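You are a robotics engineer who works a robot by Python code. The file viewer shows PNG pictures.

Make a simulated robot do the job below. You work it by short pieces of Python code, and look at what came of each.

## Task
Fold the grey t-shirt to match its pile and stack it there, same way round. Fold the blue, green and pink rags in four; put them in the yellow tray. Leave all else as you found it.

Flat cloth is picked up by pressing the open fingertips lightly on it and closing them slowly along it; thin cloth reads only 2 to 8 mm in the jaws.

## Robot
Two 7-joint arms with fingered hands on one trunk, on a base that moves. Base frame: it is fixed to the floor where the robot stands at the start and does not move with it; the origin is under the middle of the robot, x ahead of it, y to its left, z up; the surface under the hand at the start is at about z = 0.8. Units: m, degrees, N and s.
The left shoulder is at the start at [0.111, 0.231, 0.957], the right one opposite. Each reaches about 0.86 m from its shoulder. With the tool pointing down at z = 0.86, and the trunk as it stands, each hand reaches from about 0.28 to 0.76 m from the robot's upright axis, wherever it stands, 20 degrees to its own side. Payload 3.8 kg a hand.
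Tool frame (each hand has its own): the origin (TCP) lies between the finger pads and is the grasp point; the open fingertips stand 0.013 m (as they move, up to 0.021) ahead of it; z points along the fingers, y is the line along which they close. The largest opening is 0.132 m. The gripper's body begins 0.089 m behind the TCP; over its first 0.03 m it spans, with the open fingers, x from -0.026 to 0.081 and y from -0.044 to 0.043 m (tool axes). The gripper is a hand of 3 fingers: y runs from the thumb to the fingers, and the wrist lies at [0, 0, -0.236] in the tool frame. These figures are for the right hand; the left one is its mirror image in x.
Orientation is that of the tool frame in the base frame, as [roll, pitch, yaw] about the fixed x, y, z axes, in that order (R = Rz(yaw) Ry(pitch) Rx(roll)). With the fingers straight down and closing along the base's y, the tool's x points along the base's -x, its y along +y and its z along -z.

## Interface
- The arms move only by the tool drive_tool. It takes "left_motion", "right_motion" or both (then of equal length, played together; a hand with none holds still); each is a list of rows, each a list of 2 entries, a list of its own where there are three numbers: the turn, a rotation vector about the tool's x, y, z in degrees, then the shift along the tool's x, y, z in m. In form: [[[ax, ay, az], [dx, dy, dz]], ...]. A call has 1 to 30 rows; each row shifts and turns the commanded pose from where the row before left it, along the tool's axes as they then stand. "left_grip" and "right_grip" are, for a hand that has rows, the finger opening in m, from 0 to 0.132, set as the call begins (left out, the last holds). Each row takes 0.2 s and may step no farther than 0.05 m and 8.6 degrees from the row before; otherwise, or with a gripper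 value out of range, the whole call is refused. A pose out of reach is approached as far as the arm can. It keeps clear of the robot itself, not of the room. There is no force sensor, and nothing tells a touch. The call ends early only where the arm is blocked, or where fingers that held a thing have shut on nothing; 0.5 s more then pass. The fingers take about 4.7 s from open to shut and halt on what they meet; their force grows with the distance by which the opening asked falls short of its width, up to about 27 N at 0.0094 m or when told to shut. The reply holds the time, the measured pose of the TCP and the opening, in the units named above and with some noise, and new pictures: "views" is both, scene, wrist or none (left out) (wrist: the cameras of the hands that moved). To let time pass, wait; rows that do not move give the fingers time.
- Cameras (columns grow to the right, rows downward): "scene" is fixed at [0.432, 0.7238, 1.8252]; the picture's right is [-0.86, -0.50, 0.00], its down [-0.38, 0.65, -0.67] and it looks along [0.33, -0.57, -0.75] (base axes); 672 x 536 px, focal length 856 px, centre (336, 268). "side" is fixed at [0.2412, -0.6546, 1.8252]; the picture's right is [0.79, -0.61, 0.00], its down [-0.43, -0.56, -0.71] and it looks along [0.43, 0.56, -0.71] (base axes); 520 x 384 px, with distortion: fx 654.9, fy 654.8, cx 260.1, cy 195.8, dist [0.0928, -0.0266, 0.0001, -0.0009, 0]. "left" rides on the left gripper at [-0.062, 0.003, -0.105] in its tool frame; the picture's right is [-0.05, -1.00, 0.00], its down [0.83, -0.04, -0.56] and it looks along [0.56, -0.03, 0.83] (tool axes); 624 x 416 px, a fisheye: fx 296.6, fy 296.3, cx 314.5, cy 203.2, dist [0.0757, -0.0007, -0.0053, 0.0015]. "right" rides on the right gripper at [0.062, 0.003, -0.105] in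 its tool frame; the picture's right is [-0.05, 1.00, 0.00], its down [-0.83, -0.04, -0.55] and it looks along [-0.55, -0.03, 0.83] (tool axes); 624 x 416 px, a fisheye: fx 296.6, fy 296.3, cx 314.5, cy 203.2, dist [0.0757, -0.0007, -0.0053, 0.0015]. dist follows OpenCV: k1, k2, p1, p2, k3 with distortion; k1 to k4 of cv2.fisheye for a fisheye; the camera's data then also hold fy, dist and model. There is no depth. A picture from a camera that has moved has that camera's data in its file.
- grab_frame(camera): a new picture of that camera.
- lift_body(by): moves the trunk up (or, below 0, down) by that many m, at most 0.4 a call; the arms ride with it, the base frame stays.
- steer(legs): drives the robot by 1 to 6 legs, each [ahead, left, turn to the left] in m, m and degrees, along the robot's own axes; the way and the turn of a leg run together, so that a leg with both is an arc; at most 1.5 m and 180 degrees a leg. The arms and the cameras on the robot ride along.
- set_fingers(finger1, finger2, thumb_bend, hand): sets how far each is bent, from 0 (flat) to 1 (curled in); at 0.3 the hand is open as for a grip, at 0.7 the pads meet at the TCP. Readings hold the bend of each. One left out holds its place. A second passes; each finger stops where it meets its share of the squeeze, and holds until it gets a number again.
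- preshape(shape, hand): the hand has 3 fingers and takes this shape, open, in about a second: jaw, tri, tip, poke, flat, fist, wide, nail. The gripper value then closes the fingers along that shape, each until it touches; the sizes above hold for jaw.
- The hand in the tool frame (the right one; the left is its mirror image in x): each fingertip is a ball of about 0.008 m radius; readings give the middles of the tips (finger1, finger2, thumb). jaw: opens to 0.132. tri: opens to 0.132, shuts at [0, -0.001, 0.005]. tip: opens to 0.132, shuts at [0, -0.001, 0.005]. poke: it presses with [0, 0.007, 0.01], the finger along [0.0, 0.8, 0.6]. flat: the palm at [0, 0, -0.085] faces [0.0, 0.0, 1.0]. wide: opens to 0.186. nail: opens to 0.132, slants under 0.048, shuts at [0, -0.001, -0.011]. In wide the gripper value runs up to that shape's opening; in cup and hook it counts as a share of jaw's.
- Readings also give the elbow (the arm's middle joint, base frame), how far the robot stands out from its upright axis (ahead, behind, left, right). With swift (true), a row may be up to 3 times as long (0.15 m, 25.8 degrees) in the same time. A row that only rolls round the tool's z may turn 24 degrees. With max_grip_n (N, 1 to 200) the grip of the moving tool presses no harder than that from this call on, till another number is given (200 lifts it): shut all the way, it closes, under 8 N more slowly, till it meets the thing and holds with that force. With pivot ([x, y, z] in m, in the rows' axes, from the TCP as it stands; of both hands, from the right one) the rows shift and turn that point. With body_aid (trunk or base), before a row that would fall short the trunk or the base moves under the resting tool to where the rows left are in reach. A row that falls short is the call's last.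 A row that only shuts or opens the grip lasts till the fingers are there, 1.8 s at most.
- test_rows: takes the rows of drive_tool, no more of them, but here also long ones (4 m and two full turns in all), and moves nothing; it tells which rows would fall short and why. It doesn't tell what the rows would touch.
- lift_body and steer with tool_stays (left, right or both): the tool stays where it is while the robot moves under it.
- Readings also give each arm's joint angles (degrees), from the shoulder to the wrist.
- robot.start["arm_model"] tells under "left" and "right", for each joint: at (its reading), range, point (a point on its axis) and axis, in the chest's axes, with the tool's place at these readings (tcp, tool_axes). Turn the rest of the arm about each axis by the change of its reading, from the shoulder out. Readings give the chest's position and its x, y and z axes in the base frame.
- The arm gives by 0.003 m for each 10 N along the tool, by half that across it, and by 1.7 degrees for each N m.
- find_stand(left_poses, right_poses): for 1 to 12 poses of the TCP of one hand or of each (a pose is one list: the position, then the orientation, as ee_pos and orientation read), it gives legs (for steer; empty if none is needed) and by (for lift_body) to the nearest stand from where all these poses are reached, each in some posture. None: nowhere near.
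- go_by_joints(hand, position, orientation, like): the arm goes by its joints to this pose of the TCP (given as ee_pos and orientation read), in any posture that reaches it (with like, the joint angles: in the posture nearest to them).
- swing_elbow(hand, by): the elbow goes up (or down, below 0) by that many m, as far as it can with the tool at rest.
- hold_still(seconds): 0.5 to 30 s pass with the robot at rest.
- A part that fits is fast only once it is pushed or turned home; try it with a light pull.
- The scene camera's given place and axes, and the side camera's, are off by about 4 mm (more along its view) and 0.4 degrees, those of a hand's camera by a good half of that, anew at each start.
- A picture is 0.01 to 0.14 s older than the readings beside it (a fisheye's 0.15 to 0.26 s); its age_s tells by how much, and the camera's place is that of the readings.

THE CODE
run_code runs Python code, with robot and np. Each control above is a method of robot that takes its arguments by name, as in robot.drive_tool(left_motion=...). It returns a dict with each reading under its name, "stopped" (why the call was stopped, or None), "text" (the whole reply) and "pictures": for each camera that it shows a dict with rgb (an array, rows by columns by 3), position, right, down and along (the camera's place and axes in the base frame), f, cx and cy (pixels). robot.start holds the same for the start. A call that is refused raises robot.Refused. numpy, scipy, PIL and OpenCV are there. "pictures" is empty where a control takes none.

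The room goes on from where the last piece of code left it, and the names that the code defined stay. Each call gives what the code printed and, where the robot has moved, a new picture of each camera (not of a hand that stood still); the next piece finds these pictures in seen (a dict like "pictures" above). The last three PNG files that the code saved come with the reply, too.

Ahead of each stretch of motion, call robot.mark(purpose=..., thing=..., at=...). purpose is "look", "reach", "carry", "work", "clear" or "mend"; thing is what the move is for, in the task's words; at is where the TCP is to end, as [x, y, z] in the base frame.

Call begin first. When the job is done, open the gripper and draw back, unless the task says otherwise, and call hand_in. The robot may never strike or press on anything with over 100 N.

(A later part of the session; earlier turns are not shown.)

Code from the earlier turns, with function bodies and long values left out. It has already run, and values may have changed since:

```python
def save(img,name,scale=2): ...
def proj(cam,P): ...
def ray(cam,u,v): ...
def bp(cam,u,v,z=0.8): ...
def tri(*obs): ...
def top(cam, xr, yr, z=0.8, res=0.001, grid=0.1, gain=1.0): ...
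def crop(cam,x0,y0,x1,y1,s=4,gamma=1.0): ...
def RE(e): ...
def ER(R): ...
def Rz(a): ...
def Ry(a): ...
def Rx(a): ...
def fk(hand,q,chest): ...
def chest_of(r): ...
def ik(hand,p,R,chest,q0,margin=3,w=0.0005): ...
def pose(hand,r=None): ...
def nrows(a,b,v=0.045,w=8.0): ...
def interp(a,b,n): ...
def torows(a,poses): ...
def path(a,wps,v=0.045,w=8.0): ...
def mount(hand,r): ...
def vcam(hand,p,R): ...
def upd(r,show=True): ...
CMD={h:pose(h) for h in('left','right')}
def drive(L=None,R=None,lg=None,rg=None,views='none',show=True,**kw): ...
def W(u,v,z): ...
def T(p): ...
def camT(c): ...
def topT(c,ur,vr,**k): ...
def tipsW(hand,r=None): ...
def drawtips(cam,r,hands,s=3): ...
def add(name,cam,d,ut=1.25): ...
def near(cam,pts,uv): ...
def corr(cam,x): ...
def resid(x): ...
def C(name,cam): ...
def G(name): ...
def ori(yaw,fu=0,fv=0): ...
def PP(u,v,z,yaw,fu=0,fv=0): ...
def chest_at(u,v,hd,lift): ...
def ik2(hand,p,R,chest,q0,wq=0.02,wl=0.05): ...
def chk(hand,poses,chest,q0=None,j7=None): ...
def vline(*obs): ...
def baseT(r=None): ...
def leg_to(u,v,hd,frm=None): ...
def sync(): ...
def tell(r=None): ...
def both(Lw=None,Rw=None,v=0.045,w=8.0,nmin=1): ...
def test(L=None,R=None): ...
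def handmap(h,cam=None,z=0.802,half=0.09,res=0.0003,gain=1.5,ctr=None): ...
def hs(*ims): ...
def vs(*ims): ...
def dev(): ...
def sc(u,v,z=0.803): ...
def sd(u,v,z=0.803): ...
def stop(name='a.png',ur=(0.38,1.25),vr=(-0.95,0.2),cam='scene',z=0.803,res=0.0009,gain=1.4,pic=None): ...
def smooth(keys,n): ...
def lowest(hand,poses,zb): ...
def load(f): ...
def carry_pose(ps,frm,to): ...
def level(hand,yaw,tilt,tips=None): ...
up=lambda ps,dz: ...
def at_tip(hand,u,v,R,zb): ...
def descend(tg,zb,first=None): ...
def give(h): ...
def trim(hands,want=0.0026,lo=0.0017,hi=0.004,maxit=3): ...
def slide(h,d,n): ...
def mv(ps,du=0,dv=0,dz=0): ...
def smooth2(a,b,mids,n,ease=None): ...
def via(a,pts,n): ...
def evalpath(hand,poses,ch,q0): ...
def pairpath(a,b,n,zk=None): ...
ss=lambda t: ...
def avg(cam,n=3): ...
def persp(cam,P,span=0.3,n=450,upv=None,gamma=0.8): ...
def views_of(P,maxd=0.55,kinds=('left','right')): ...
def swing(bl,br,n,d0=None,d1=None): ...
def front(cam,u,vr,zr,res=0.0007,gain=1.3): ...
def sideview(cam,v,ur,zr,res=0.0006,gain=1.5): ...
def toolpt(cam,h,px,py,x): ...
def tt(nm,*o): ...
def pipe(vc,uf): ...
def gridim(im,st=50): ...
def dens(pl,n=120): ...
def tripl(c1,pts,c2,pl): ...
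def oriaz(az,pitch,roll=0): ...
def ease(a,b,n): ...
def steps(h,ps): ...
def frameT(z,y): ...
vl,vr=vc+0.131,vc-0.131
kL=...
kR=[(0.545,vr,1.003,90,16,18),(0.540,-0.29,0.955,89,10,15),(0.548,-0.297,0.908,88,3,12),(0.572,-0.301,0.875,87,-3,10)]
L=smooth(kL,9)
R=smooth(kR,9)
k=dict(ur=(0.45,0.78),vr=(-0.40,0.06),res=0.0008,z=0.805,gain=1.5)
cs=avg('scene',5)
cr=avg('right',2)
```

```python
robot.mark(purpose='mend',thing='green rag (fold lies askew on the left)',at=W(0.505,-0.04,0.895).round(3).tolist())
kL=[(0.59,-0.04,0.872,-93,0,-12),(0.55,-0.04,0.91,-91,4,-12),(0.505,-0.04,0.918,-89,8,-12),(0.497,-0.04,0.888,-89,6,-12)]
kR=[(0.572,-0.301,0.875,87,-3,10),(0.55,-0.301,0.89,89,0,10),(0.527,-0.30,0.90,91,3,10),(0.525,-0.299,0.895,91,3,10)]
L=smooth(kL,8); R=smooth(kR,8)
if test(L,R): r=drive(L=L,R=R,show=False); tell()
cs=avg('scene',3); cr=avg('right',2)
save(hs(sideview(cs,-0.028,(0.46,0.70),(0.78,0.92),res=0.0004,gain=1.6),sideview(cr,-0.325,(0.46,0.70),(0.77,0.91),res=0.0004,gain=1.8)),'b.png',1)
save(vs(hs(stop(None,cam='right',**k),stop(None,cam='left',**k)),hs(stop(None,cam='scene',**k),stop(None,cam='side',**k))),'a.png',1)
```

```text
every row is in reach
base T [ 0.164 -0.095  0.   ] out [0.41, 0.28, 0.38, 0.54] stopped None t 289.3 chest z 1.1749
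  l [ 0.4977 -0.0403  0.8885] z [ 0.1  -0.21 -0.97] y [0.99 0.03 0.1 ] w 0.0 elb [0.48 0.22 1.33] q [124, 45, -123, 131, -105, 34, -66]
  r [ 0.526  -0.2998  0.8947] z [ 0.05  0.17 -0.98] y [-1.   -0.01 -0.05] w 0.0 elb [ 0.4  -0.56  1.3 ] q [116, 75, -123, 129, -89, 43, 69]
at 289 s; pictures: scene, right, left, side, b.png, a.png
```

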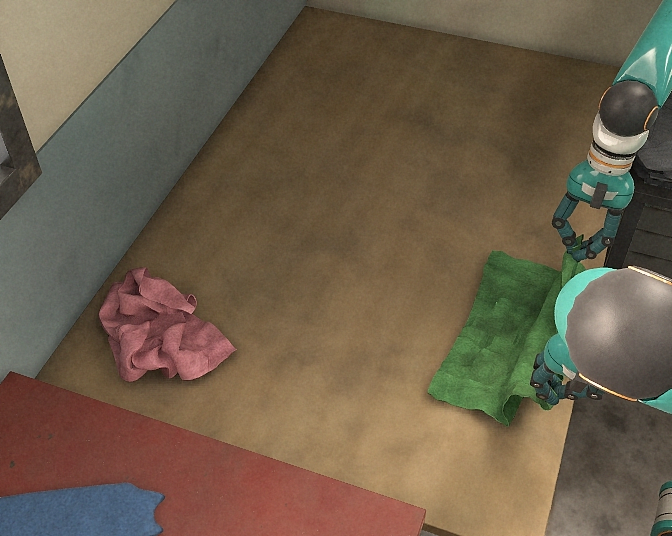

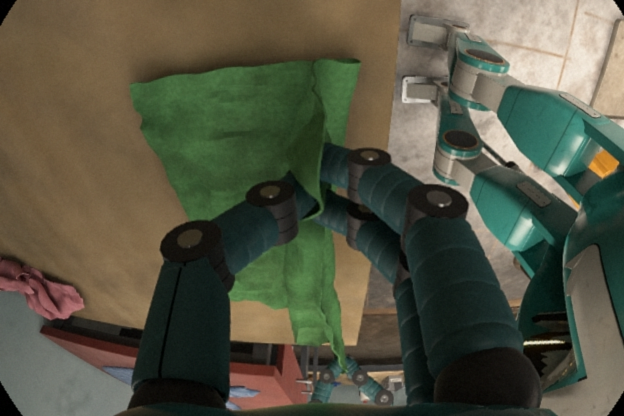

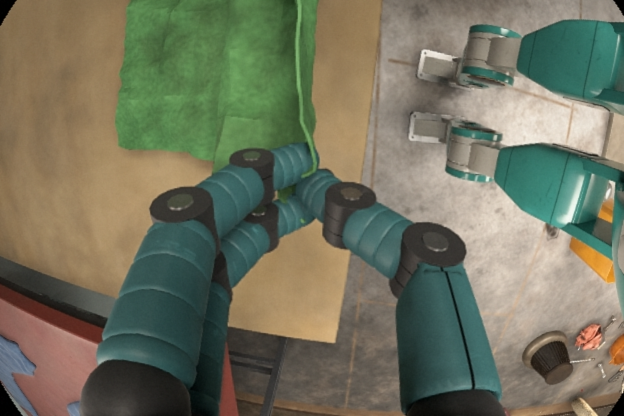

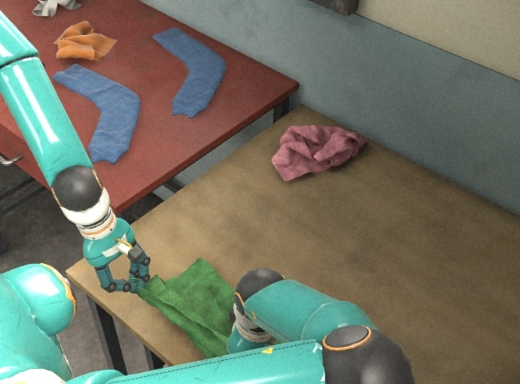

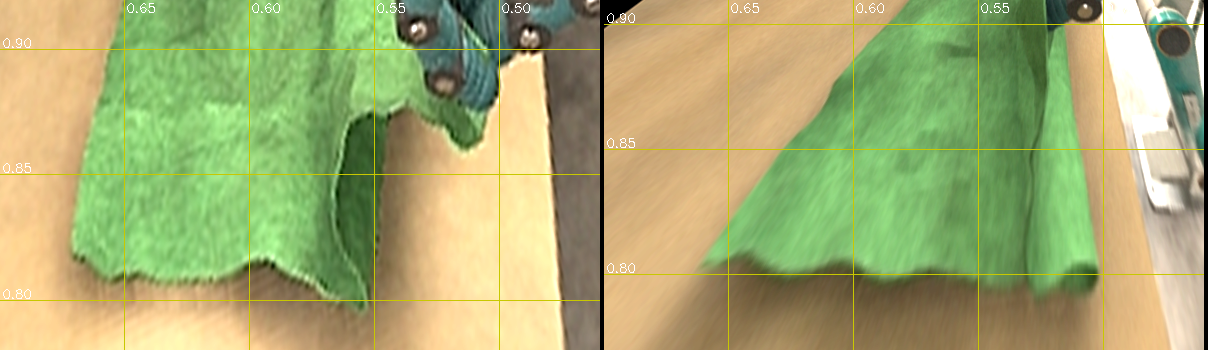

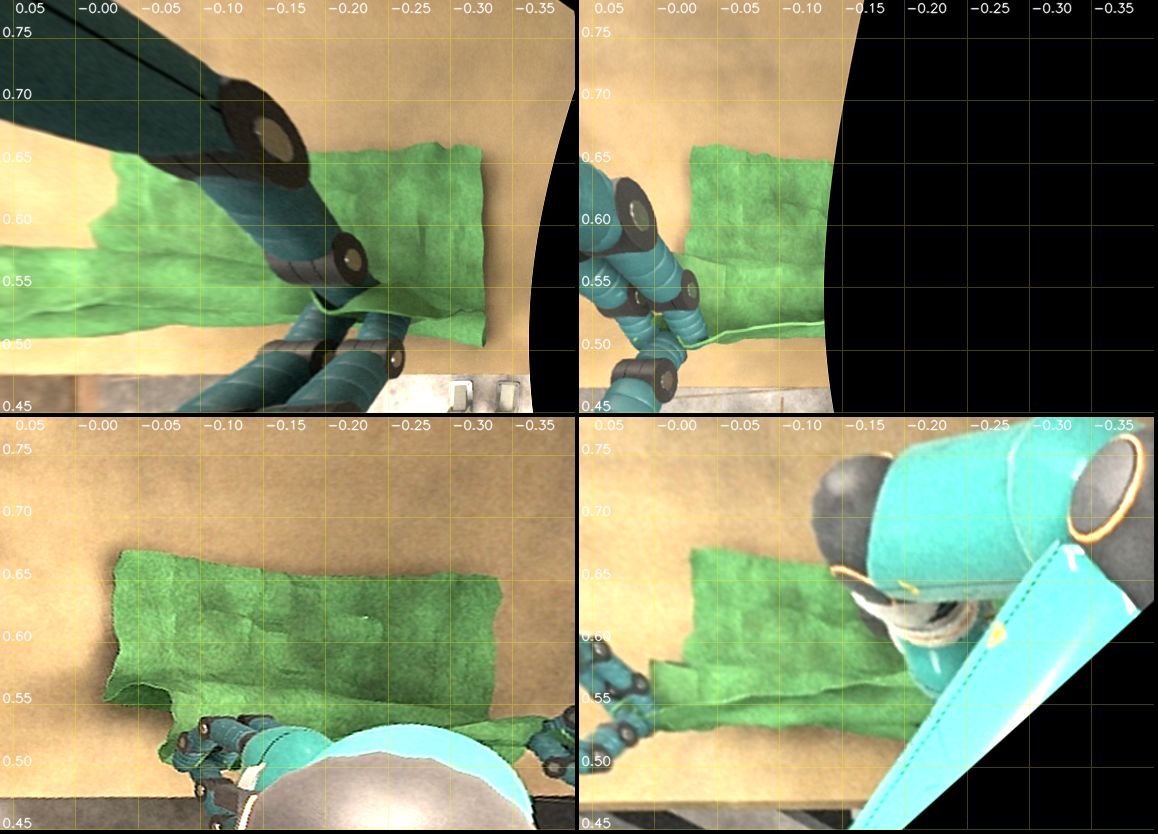

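```python
robot.mark(purpose='mend',thing='green rag (lay it flat again)',at=W(0.585,-0.03,0.85).round(3).tolist())
vc=-0.165; vl,vr=vc+0.131,vc-0.131
kL=[(0.497,-0.04,0.888,-89,6,-12),(0.555,vl,0.99,-90,10,-14),(0.62,vl,1.10,-90,16,-17),(0.73,vl,1.135,-90,22,-19),(0.835,vl,1.135,-90,27,-20)]
kR=[(0.525,-0.299,0.895,91,3,10),(0.56,vr,0.995,90,9,14),(0.62,vr,1.105,90,16,17),(0.73,vr,1.14,90,22,19),(0.835,vr,1.14,90,27,20)]
L=smooth(kL,15); R=smooth(kR,15)
print(steps('left',L))
if test(L,R): r=drive(L=L,R=R,show=False); tell()
cs=G('scene'); cd=G('side')
save(hs(sideview(cs,-0.025,(0.70,0.98),(0.78,1.16),res=0.0007,gain=1.6),front(cd,0.835,(-0.35,0.05),(0.78,1.16))),'a.png',1)
```

```text
(np.float64(1.9), np.float64(0.037))
every row is in reach
base T [ 0.163 -0.095  0.   ] out [0.7, 0.28, 0.38, 0.47] stopped None t 292.9 chest z 1.1763
  l [ 0.8355 -0.0344  1.1349] z [ 0.44 -0.33 -0.83] y [0.89 0.08 0.44] w 0.0 elb [0.48 0.21 1.33] q [122, 45, -102, 64, -60, 53, -140]
  r [ 0.8355 -0.2971  1.1398] z [ 0.44  0.33 -0.83] y [-0.89  0.08 -0.44] w 0.0 elb [ 0.45 -0.48  1.33] q [118, 60, -102, 66, -56, 56, 24]
at 293 s; pictures: scene, right, left, side, a.png
```

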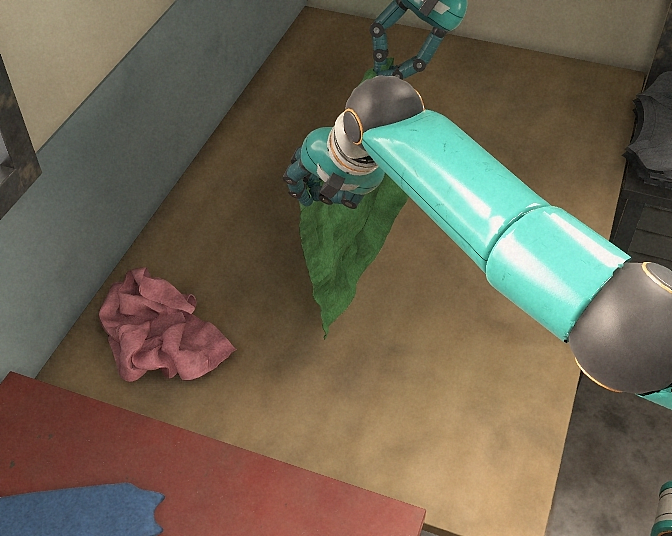

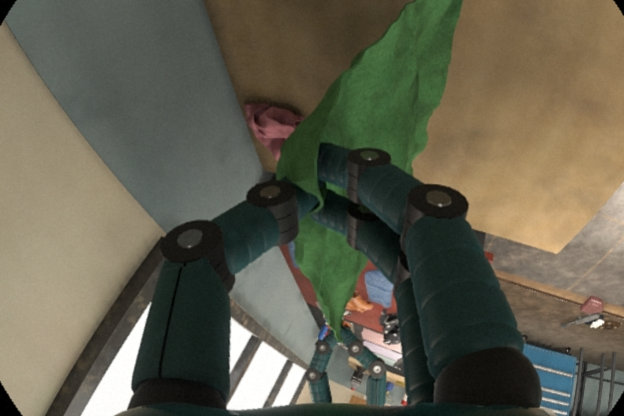

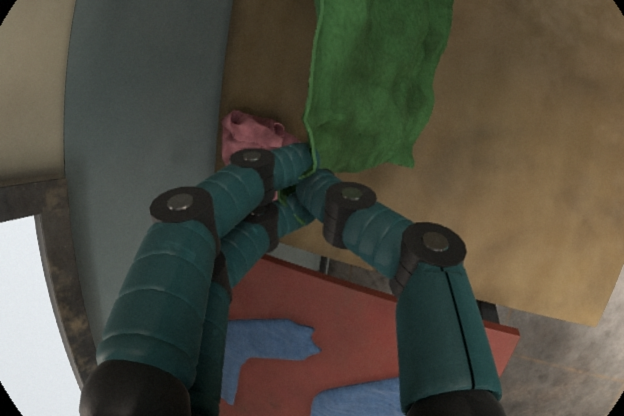

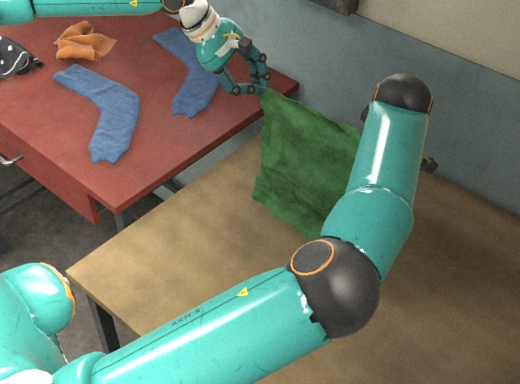

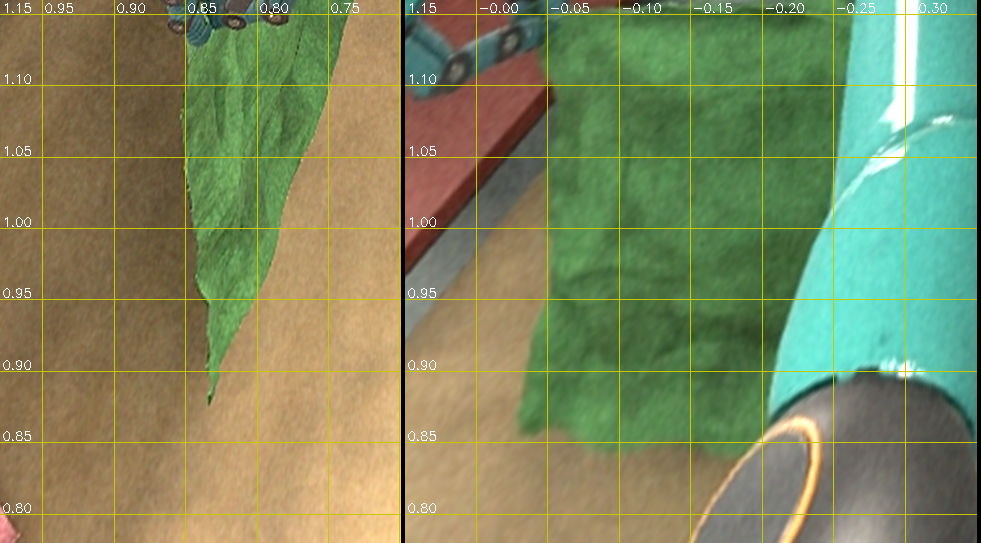

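```python
kk=[(0.835,1.135,27,20),(0.83,1.088,27,19),(0.79,1.062,25,18),(0.745,1.03,23,17),(0.69,0.97,20,15),(0.63,0.90,16,12),(0.57,0.848,12,9)]
kL=[(u,vl,z,-90,fu,-fv) for u,z,fu,fv in kk]; kR=[(u,vr,z+0.005,90,fu,fv+1) for u,z,fu,fv in kk]
L=smooth(kL,17); R=smooth(kR,17)
if test(L,R): r=drive(L=L,R=R,show=False); dev()
k=dict(ur=(0.48,0.94),vr=(-0.40,0.06),res=0.0009,z=0.805,gain=1.5)
save(vs(hs(stop(None,cam='right',**k),stop(None,cam='left',**k)),hs(stop(None,cam='scene',**k),stop(None,cam='side',**k))),'a.png',1)
```

```text
every row is in reach
left dev mm [ 0.1 -0.2  0.4] rot [-0.2 -0.2  0. ] w 0.0 tips [[-11.8, 5.0, 6.2], [12.0, 4.5, 4.8], [-0.6, -2.4, 4.0]] tipz [0.8373 0.8348 0.8361] [0.71, 0.71, 0.7]
right dev mm [ 1.4 -1.   0.1] rot [ 0.2 -0.   0.2] w 0.0 tips [[12.0, 2.8, 6.0], [-11.8, 2.9, 5.6], [0.2, -6.0, 4.0]] tipz [0.8367 0.8412 0.8425] [0.72, 0.72, 0.7]
at 299 s; pictures: scene, right, left, side, a.png
```

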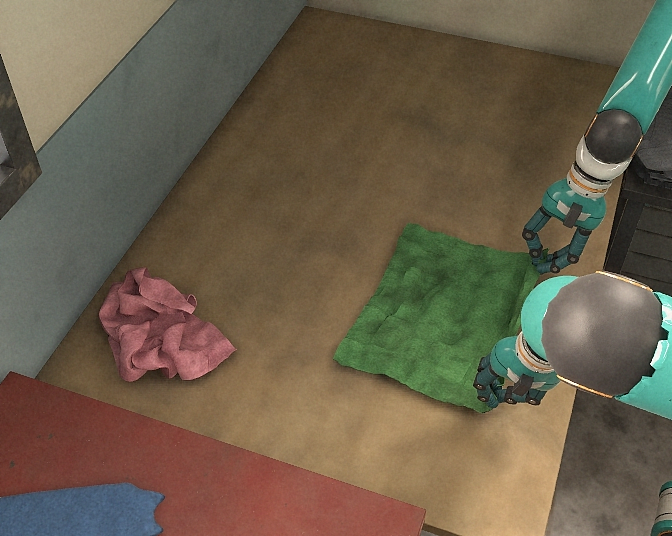

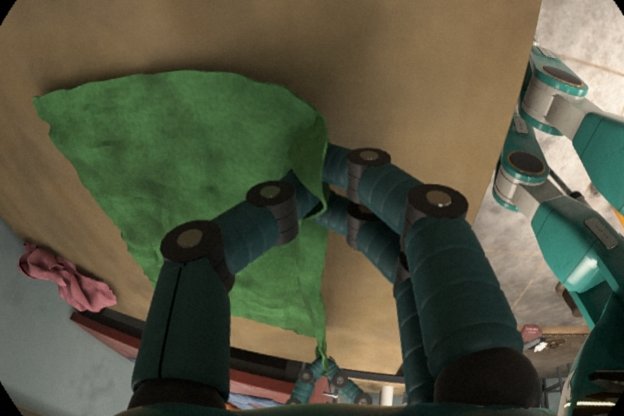

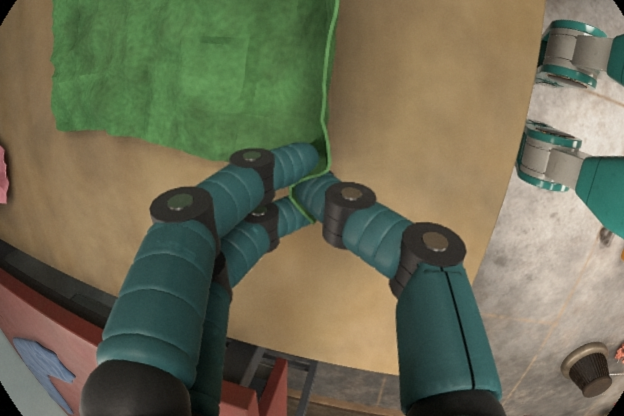

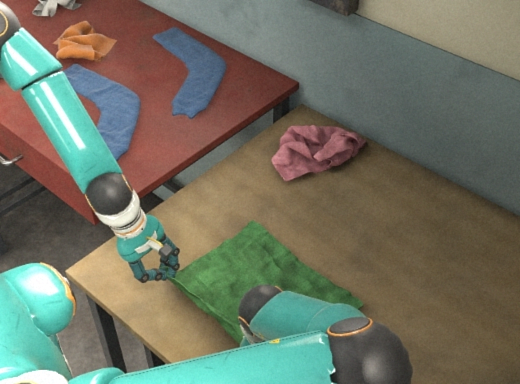

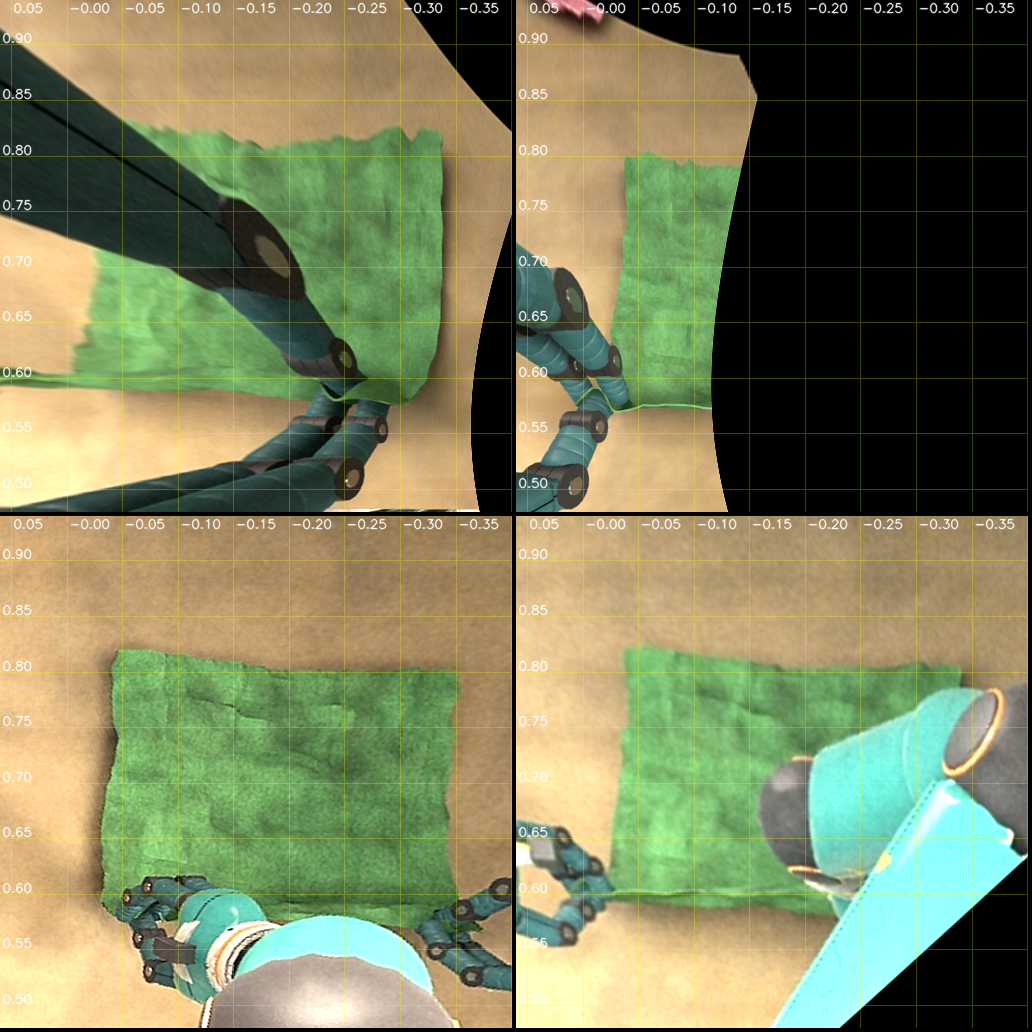

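```python
robot.mark(purpose='work',thing='green rag (first fold)',at=W(0.77,-0.054,0.835).round(3).tolist())
kL=[(0.57,vl,0.848,-90,12,-9),(0.605,-0.04,0.882,-91,8,-9),(0.66,-0.046,0.895,-92,5,-9),(0.72,-0.051,0.875,-93,3,-10),(0.765,-0.054,0.84,-93,3,-10)]
kR=[(0.57,vr,0.853,90,12,10),(0.60,-0.302,0.887,89,8,10),(0.652,-0.308,0.90,88,5,10),(0.708,-0.313,0.88,87,3,10),(0.75,-0.316,0.845,87,3,10)]
L=smooth(kL,14); R=smooth(kR,14)
if test(L,R): r=drive(L=L,R=R,show=False); dev()
k=dict(ur=(0.58,0.90),vr=(-0.40,0.03),res=0.0007,z=0.808,gain=1.5)
cs=avg('scene',3); cr=avg('right',2)
save(hs(sideview(cs,-0.04,(0.62,0.86),(0.78,0.90),res=0.0004,gain=1.6),sideview(cr,-0.34,(0.62,0.86),(0.77,0.89),res=0.0004,gain=1.8)),'b.png',1)
save(vs(hs(stop(None,cam='right',**k),stop(None,cam='left',**k)),hs(stop(None,cam='scene',**k),stop(None,cam='side',**k))),'a.png',1)
```

```text
every row is in reach
left dev mm [-0.1 -0.7 -0.5] rot [ 0.1 -0.1 -0.2] w 0.0 tips [[-12.6, 6.2, 5.5], [12.3, 4.3, 6.6], [-0.6, -2.4, 4.0]] tipz [0.8286 0.8231 0.8275] [0.71, 0.71, 0.7]
right dev mm [ 0.8 -1.  -0.7] rot [ 0.  -0.1  0.2] w 0.0 tips [[12.0, 2.8, 6.0], [-11.8, 2.9, 5.6], [0.2, -6.0, 4.0]] tipz [0.8282 0.8328 0.8326] [0.72, 0.72, 0.7]
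at 303 s; pictures: scene, right, left, side, b.png, a.png
```

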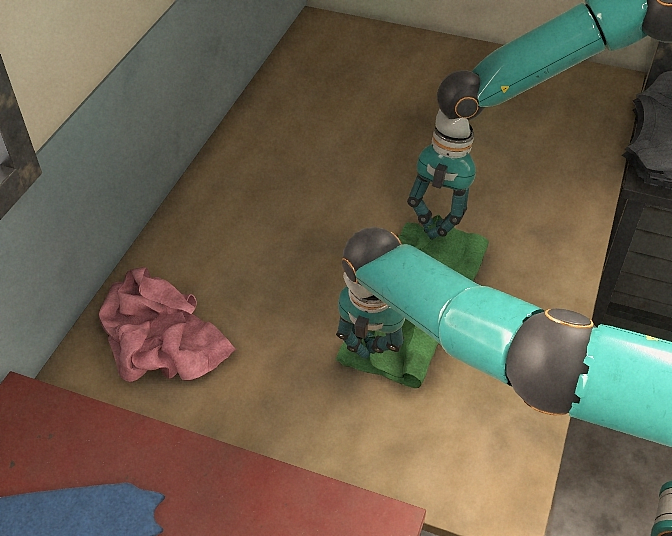

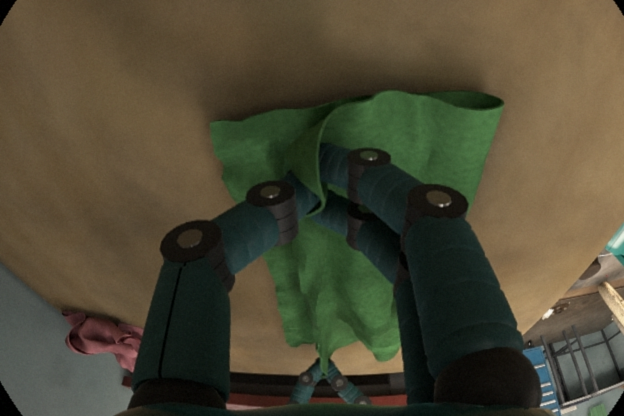

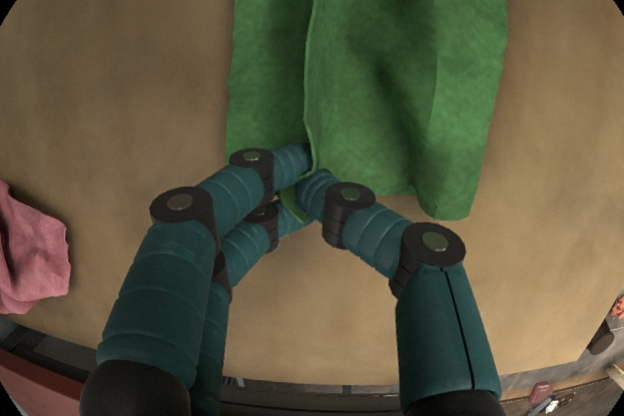

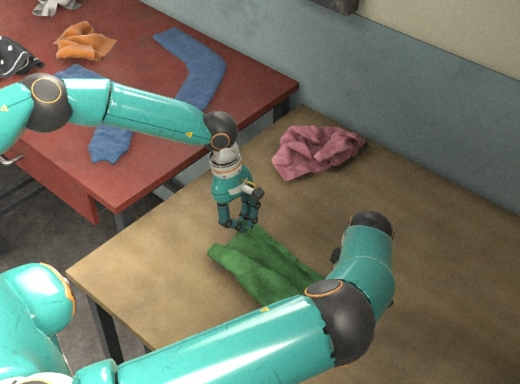

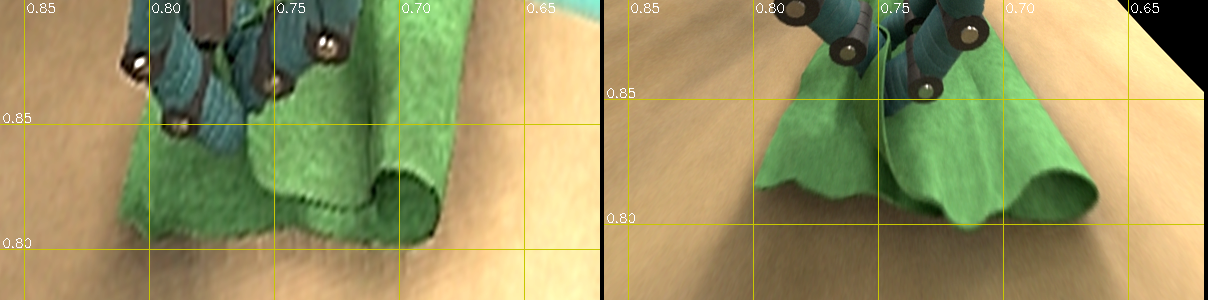

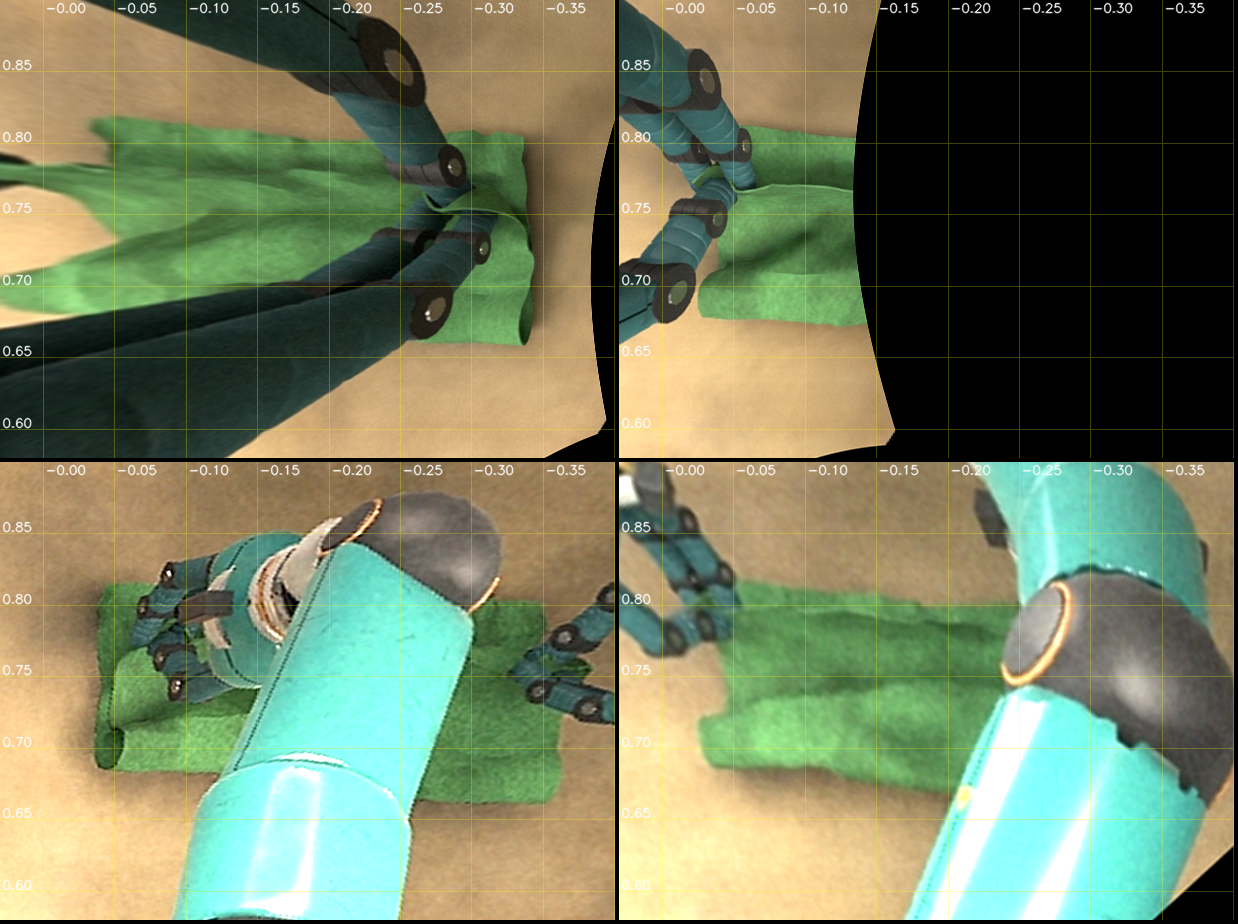

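```python
L=[PP(0.773,-0.053,0.834,-93,1,-9),PP(0.780,-0.052,0.828,-93,0,-7)]; R=[PP(0.753,-0.316,0.838,87,1,9),PP(0.756,-0.316,0.832,87,0,7)]
drive(L=L,R=R,show=False)
robot.mark(purpose='clear',thing='green rag',at=W(0.86,-0.06,0.85).round(3).tolist())
r=drive(L=[CMD['left']],R=[CMD['right']],lg=0.035,rg=0.035,show=False); dev()
pl=robot.grab_frame(camera='left')['pictures']['left']; pr=robot.grab_frame(camera='right')['pictures']['right']
save(hs(handmap('left',pl,z=0.812,half=0.1,res=0.00035,gain=1.6),handmap('right',pr,z=0.816,half=0.1,res=0.00035,gain=2)),'a.png',1)
cs=avg('scene',3); cr=avg('right',2)
save(hs(sideview(cs,-0.04,(0.62,0.86),(0.78,0.90),res=0.0004,gain=1.6),sideview(cr,-0.34,(0.62,0.86),(0.77,0.89),res=0.0004,gain=1.8)),'b.png',1)
```

```text
left dev mm [ 0.7  0.  -0.3] rot [ 0.1 -0.1  0.1] w 0.0352 tips [[-11.5, 26.1, 5.0], [12.6, 26.0, 5.3], [-0.3, -25.1, 3.6]] tipz [0.8163 0.813  0.816 ] [0.59, 0.59, 0.6]
right dev mm [ 0.9 -1.7 -0.3] rot [0.1 0.2 0.3] w 0.0365 tips [[12.6, 26.0, 4.9], [-12.2, 24.3, 5.1], [0.6, -27.2, 4.7]] tipz [0.8175 0.8202 0.8188] [0.59, 0.59, 0.59]
at 305 s; pictures: scene, right, left, side, a.png, b.png
```

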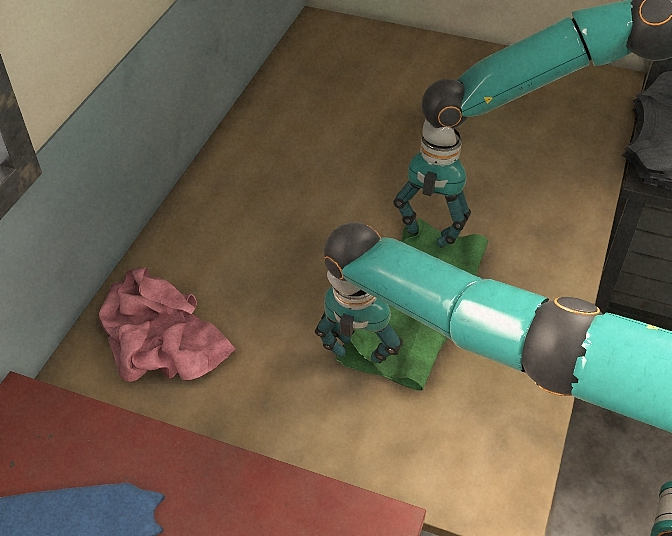

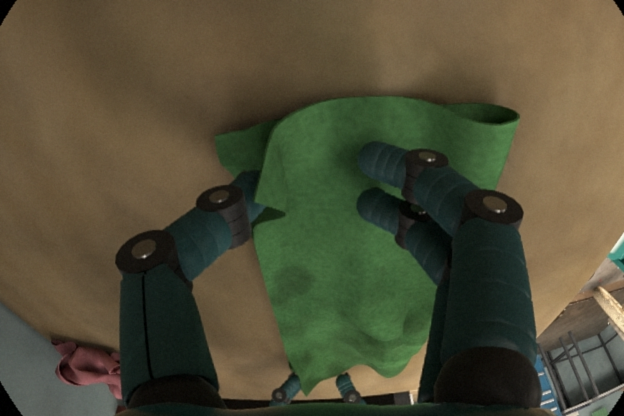

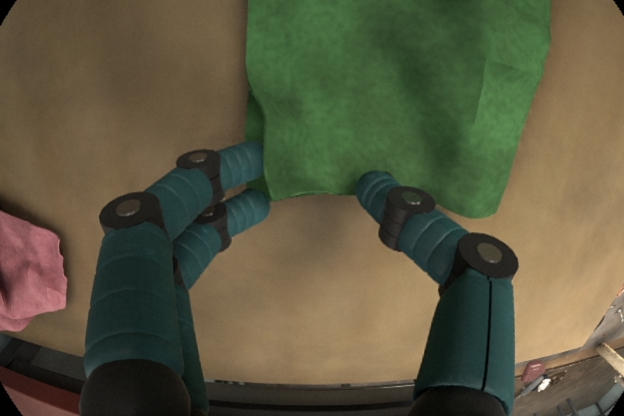

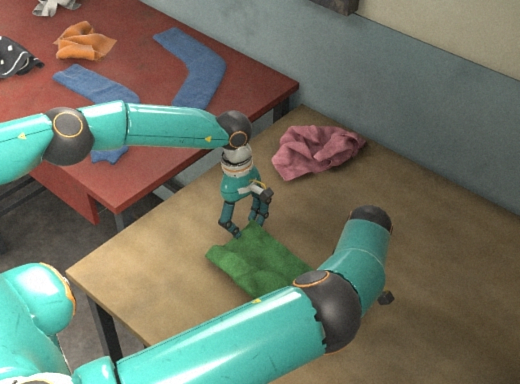

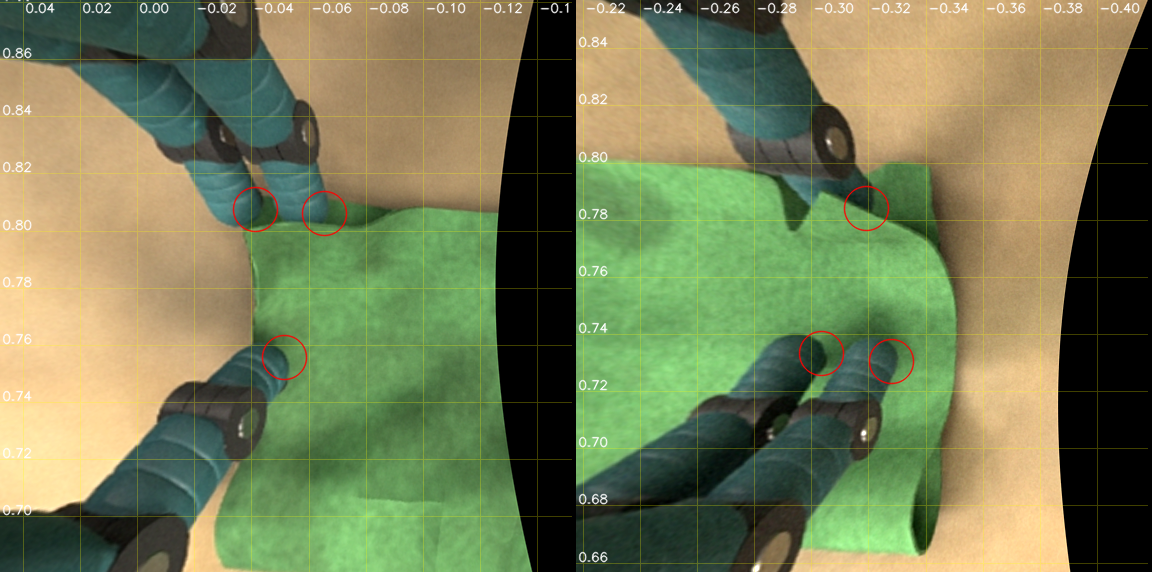

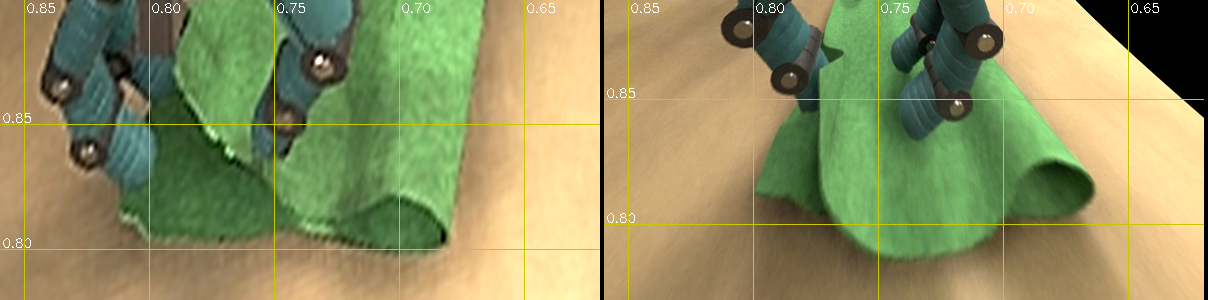

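```python
kL=[(0.780,-0.052,0.828,-93,0,-7),(0.80,-0.060,0.83,-93,6,-8),(0.825,-0.066,0.832,-93,12,-8),(0.85,-0.068,0.836,-93,16,-8)]
kR=[(0.756,-0.316,0.832,87,0,7),(0.78,-0.314,0.833,87,5,5),(0.81,-0.312,0.835,87,11,3),(0.838,-0.312,0.838,87,15,3)]
L=lowest('left',smooth(kL,8),[0.813]+[0.812]*6+[0.816]); R=lowest('right',smooth(kR,8),[0.818]+[0.817]*6+[0.821])
L+=[mv(L[-1],-0.003,0,0.028)]; R+=[mv(R[-1],-0.003,0,0.028)]
L+=interp(L[-1],PP(0.74,-0.08,0.91,-45,5,-8),7); R+=interp(R[-1],PP(0.73,-0.28,0.91,138,5,5),7)
print(steps('left',L),steps('right',R))
if test(L,R): r=drive(L=L,R=R,show=False); tell()
k=dict(ur=(0.60,0.88),vr=(-0.40,0.02),res=0.0007,z=0.808,gain=1.5)
save(vs(hs(stop(None,cam='right',**k),stop(None,cam='left',**k)),hs(stop(None,cam='scene',**k),stop(None,cam='side',**k))),'a.png',1)
cs=avg('scene',3)
save(sideview(cs,-0.04,(0.62,0.86),(0.78,0.90),res=0.0004,gain=1.6),'b.png',1)
```

```text
(np.float64(7.1), np.float64(0.028)) (np.float64(7.3), np.float64(0.028))
every row is in reach
base T [ 0.164 -0.095  0.   ] out [0.64, 0.28, 0.31, 0.45] stopped None t 308.9 chest z 1.1756
  l [ 0.7407 -0.0801  0.9103] z [ 0.09 -0.14 -0.99] y [ 0.71  0.71 -0.04] w 0.0348 elb [0.52 0.14 1.26] q [114, 28, -116, 65, -52, 53, -89]
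  r [ 0.7313 -0.2813  0.9095] z [ 0.09  0.09 -0.99] y [-0.66 -0.74 -0.12] w 0.0365 elb [ 0.49 -0.46  1.26] q [106, 52, -109, 80, -68, 58, -7]
at 309 s; pictures: scene, right, left, side, a.png, b.png
```

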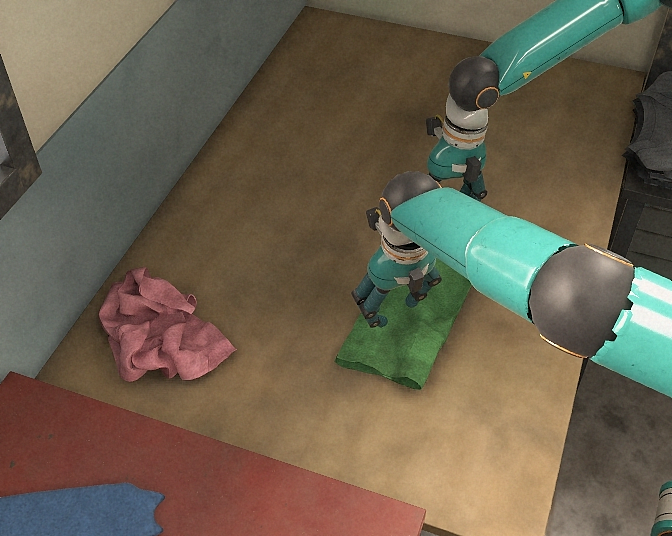

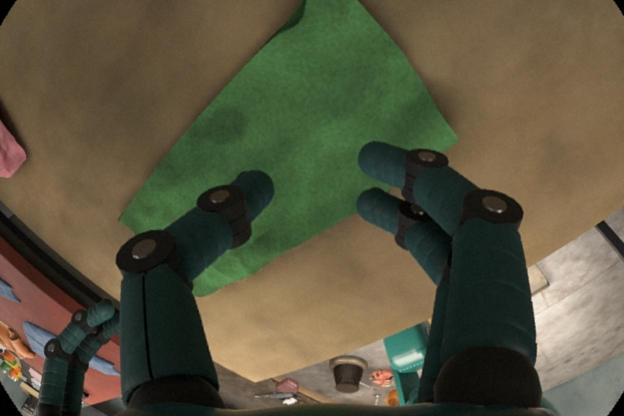

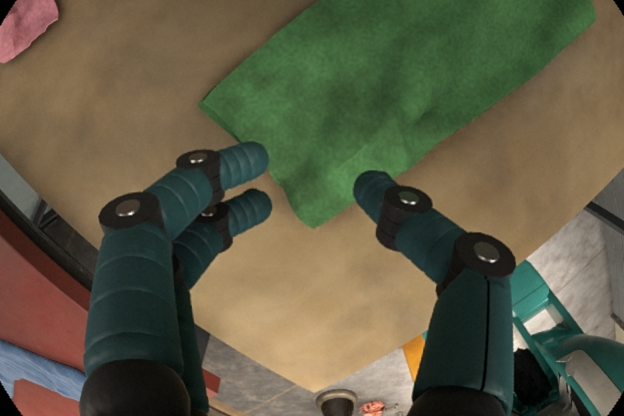

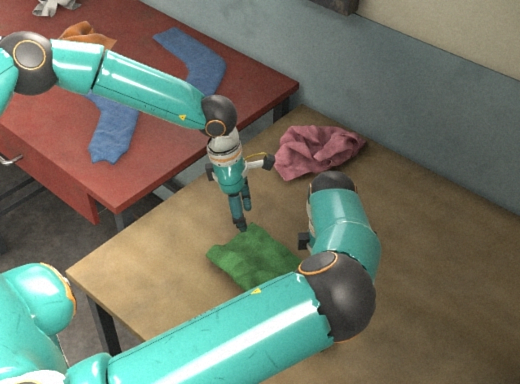

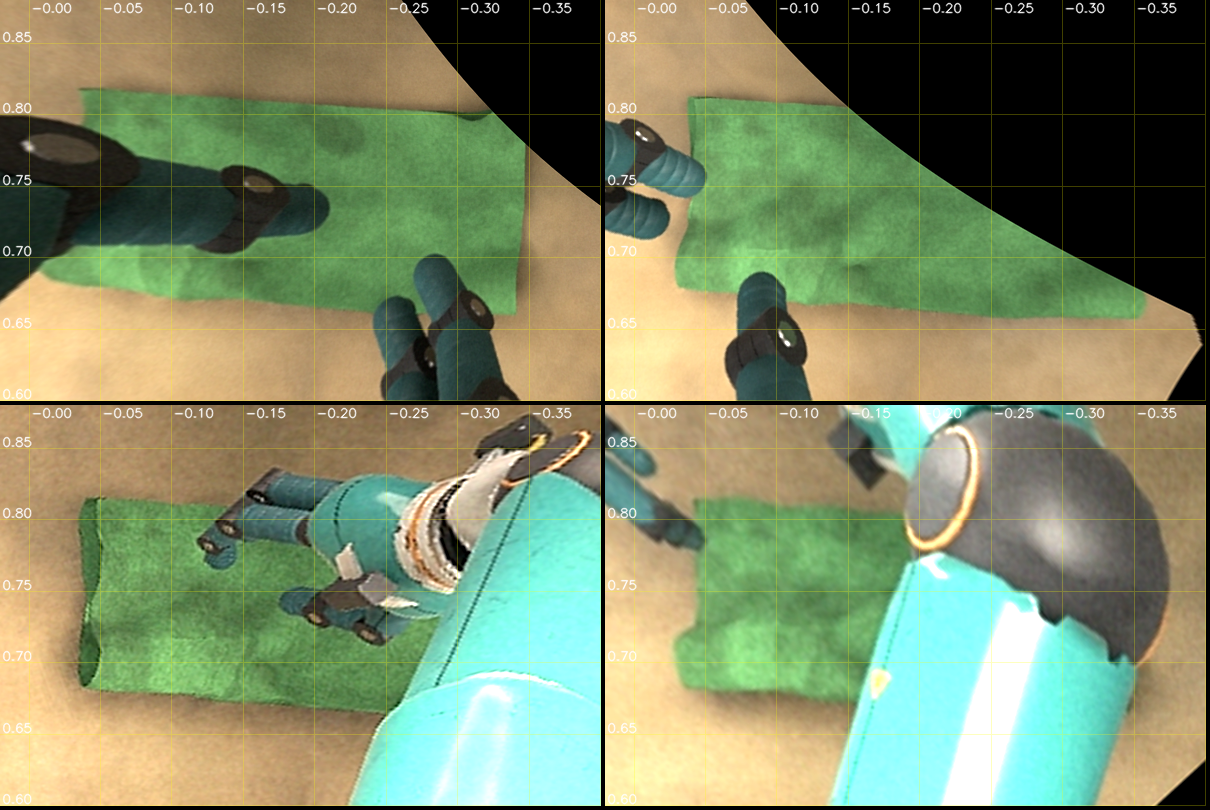

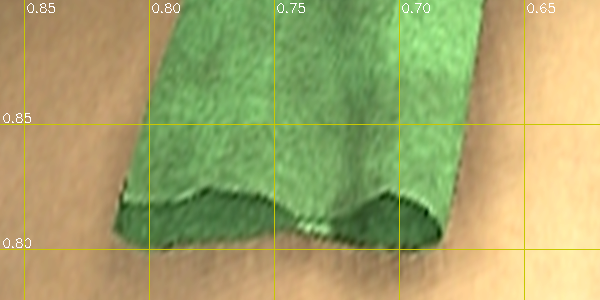

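```python
robot.mark(purpose='work',thing='green rag (press the fold)',at=W(0.693,-0.075,0.817).round(3).tolist())
RL_=level('left',-3,0); RR_=level('right',177,0)
eL=at_tip('left',0.692,-0.082,RL_,0.8015); eR=at_tip('right',0.676,-0.298,RR_,0.8065)
L=interp(CMD['left'],up(eL,0.035),6)+[up(eL,0.015),up(eL,0.005),eL,eL]; R=interp(CMD['right'],up(eR,0.035),6)+[up(eR,0.015),up(eR,0.005),eR,eR]
print(steps('left',L),steps('right',R))
if test(L,R): r=drive(L=L,R=R,lg=0.05,rg=0.05,show=False); dev()
cs=avg('scene',3)
save(sideview(cs,-0.04,(0.62,0.86),(0.78,0.90),res=0.0004,gain=1.6),'b.png',1)
```

```text
(np.float64(7.2), np.float64(0.02)) (np.float64(6.7), np.float64(0.02))
every row is in reach
left dev mm [0.3 0.3 0.3] rot [ 0.1  0.  -0.1] w 0.0498 tips [[-12.2, 33.9, 5.0], [11.4, 32.9, 5.0], [0.1, -34.1, 3.5]] tipz [0.8024 0.8023 0.8023] [0.55, 0.55, 0.55]
right dev mm [ 1.3 -1.4 -0.6] rot [-0.3  0.1  0.3] w 0.05 tips [[13.0, 32.2, 5.2], [-12.2, 33.5, 4.8], [-0.2, -34.2, 4.6]] tipz [0.8076 0.808  0.8056] [0.55, 0.55, 0.55]
at 311 s; pictures: scene, right, left, side, b.png
```

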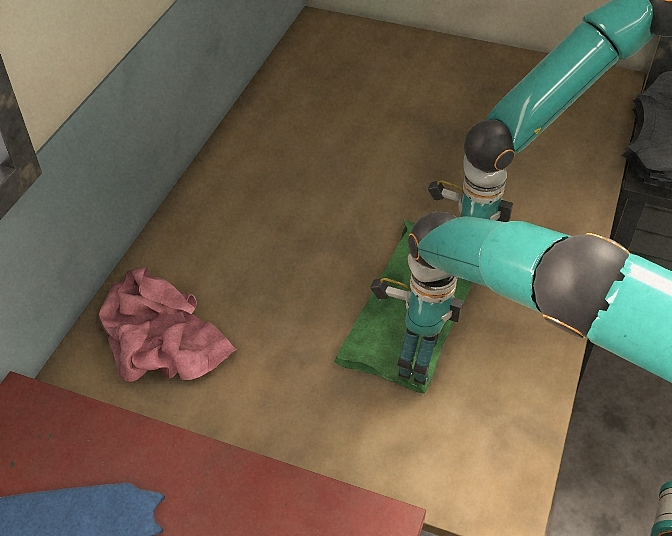

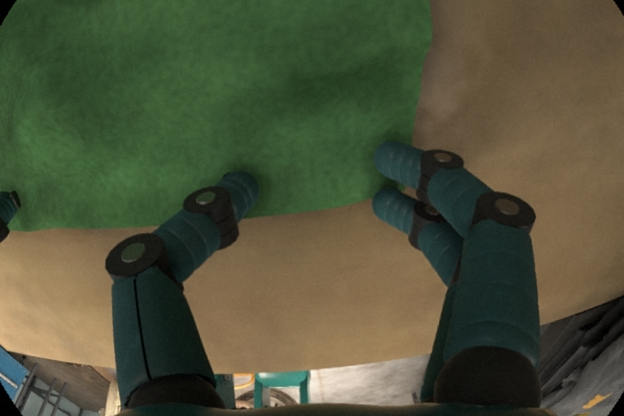

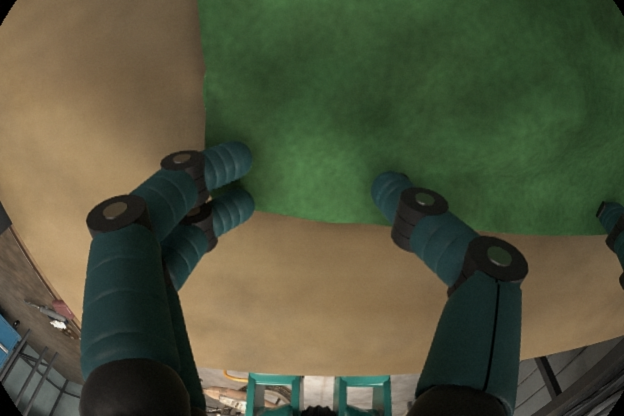

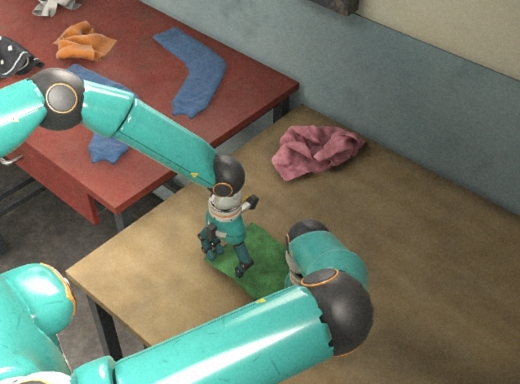

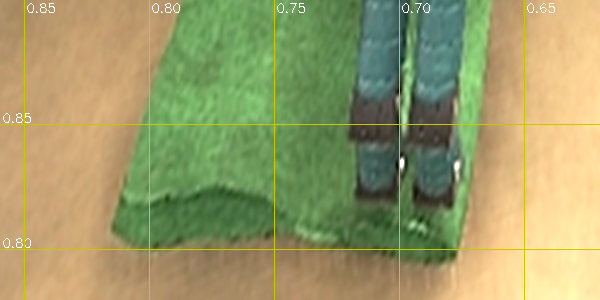

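```python
robot.mark(purpose='reach',thing='green rag (middle of the halved rag)',at=W(0.737,-0.191,0.817).round(3).tolist())
L=[up(CMD['left'],0.02)]; R=[up(CMD['right'],0.02)]
L+=smooth2(L[0],PP(0.60,0.06,1.02,0,12,-5),[(0.665,-0.01,0.92)],8); R+=smooth2(R[0],(W(0.737,-0.191,0.865),RR_),[(0.70,-0.26,0.87)],8)
print(steps('left',L),steps('right',R))
if test(L,R): r=drive(L=L,R=R,rg=0.045,show=False); tell()
cs=avg('scene',3)
save(sideview(cs,-0.04,(0.62,0.86),(0.78,0.90),res=0.0004,gain=1.6),'b.png',1)
k=dict(ur=(0.62,0.86),vr=(-0.40,0.02),res=0.0007,z=0.806,gain=1.5)
save(vs(hs(stop(None,cam='right',**k),stop(None,cam='left',**k)),hs(stop(None,cam='scene',**k),stop(None,cam='side',**k))),'a.png',1)
```

```text
(np.float64(1.7), np.float64(0.037)) (np.float64(0.0), np.float64(0.023))
every row is in reach
STOPPED stopped in row 4 (right hand): the held thing left the tool; the commanded pose is now the measured one
base T [ 0.163 -0.095  0.   ] out [0.61, 0.28, 0.3, 0.44] stopped stopped in row 4 (right hand): the held thing left the tool; the commanded pose is now the measured one t 312.2 chest z 1.1752
  l [ 0.6804 -0.0418  0.8808] z [ 0.06 -0.01 -1.  ] y [ 0.04  1.   -0.01] w 0.0498 elb [0.51 0.13 1.3 ] q [121, 28, -128, 82, -53, 46, -37]
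  r [ 0.6888 -0.2804  0.8613] z [-0.   -0.04 -1.  ] y [-0.06 -1.    0.04] w 0.044 elb [ 0.5  -0.45  1.24] q [104, 49, -110, 84, -74, 61, -37]
at 312 s; pictures: scene, right, left, side, b.png, a.png
```

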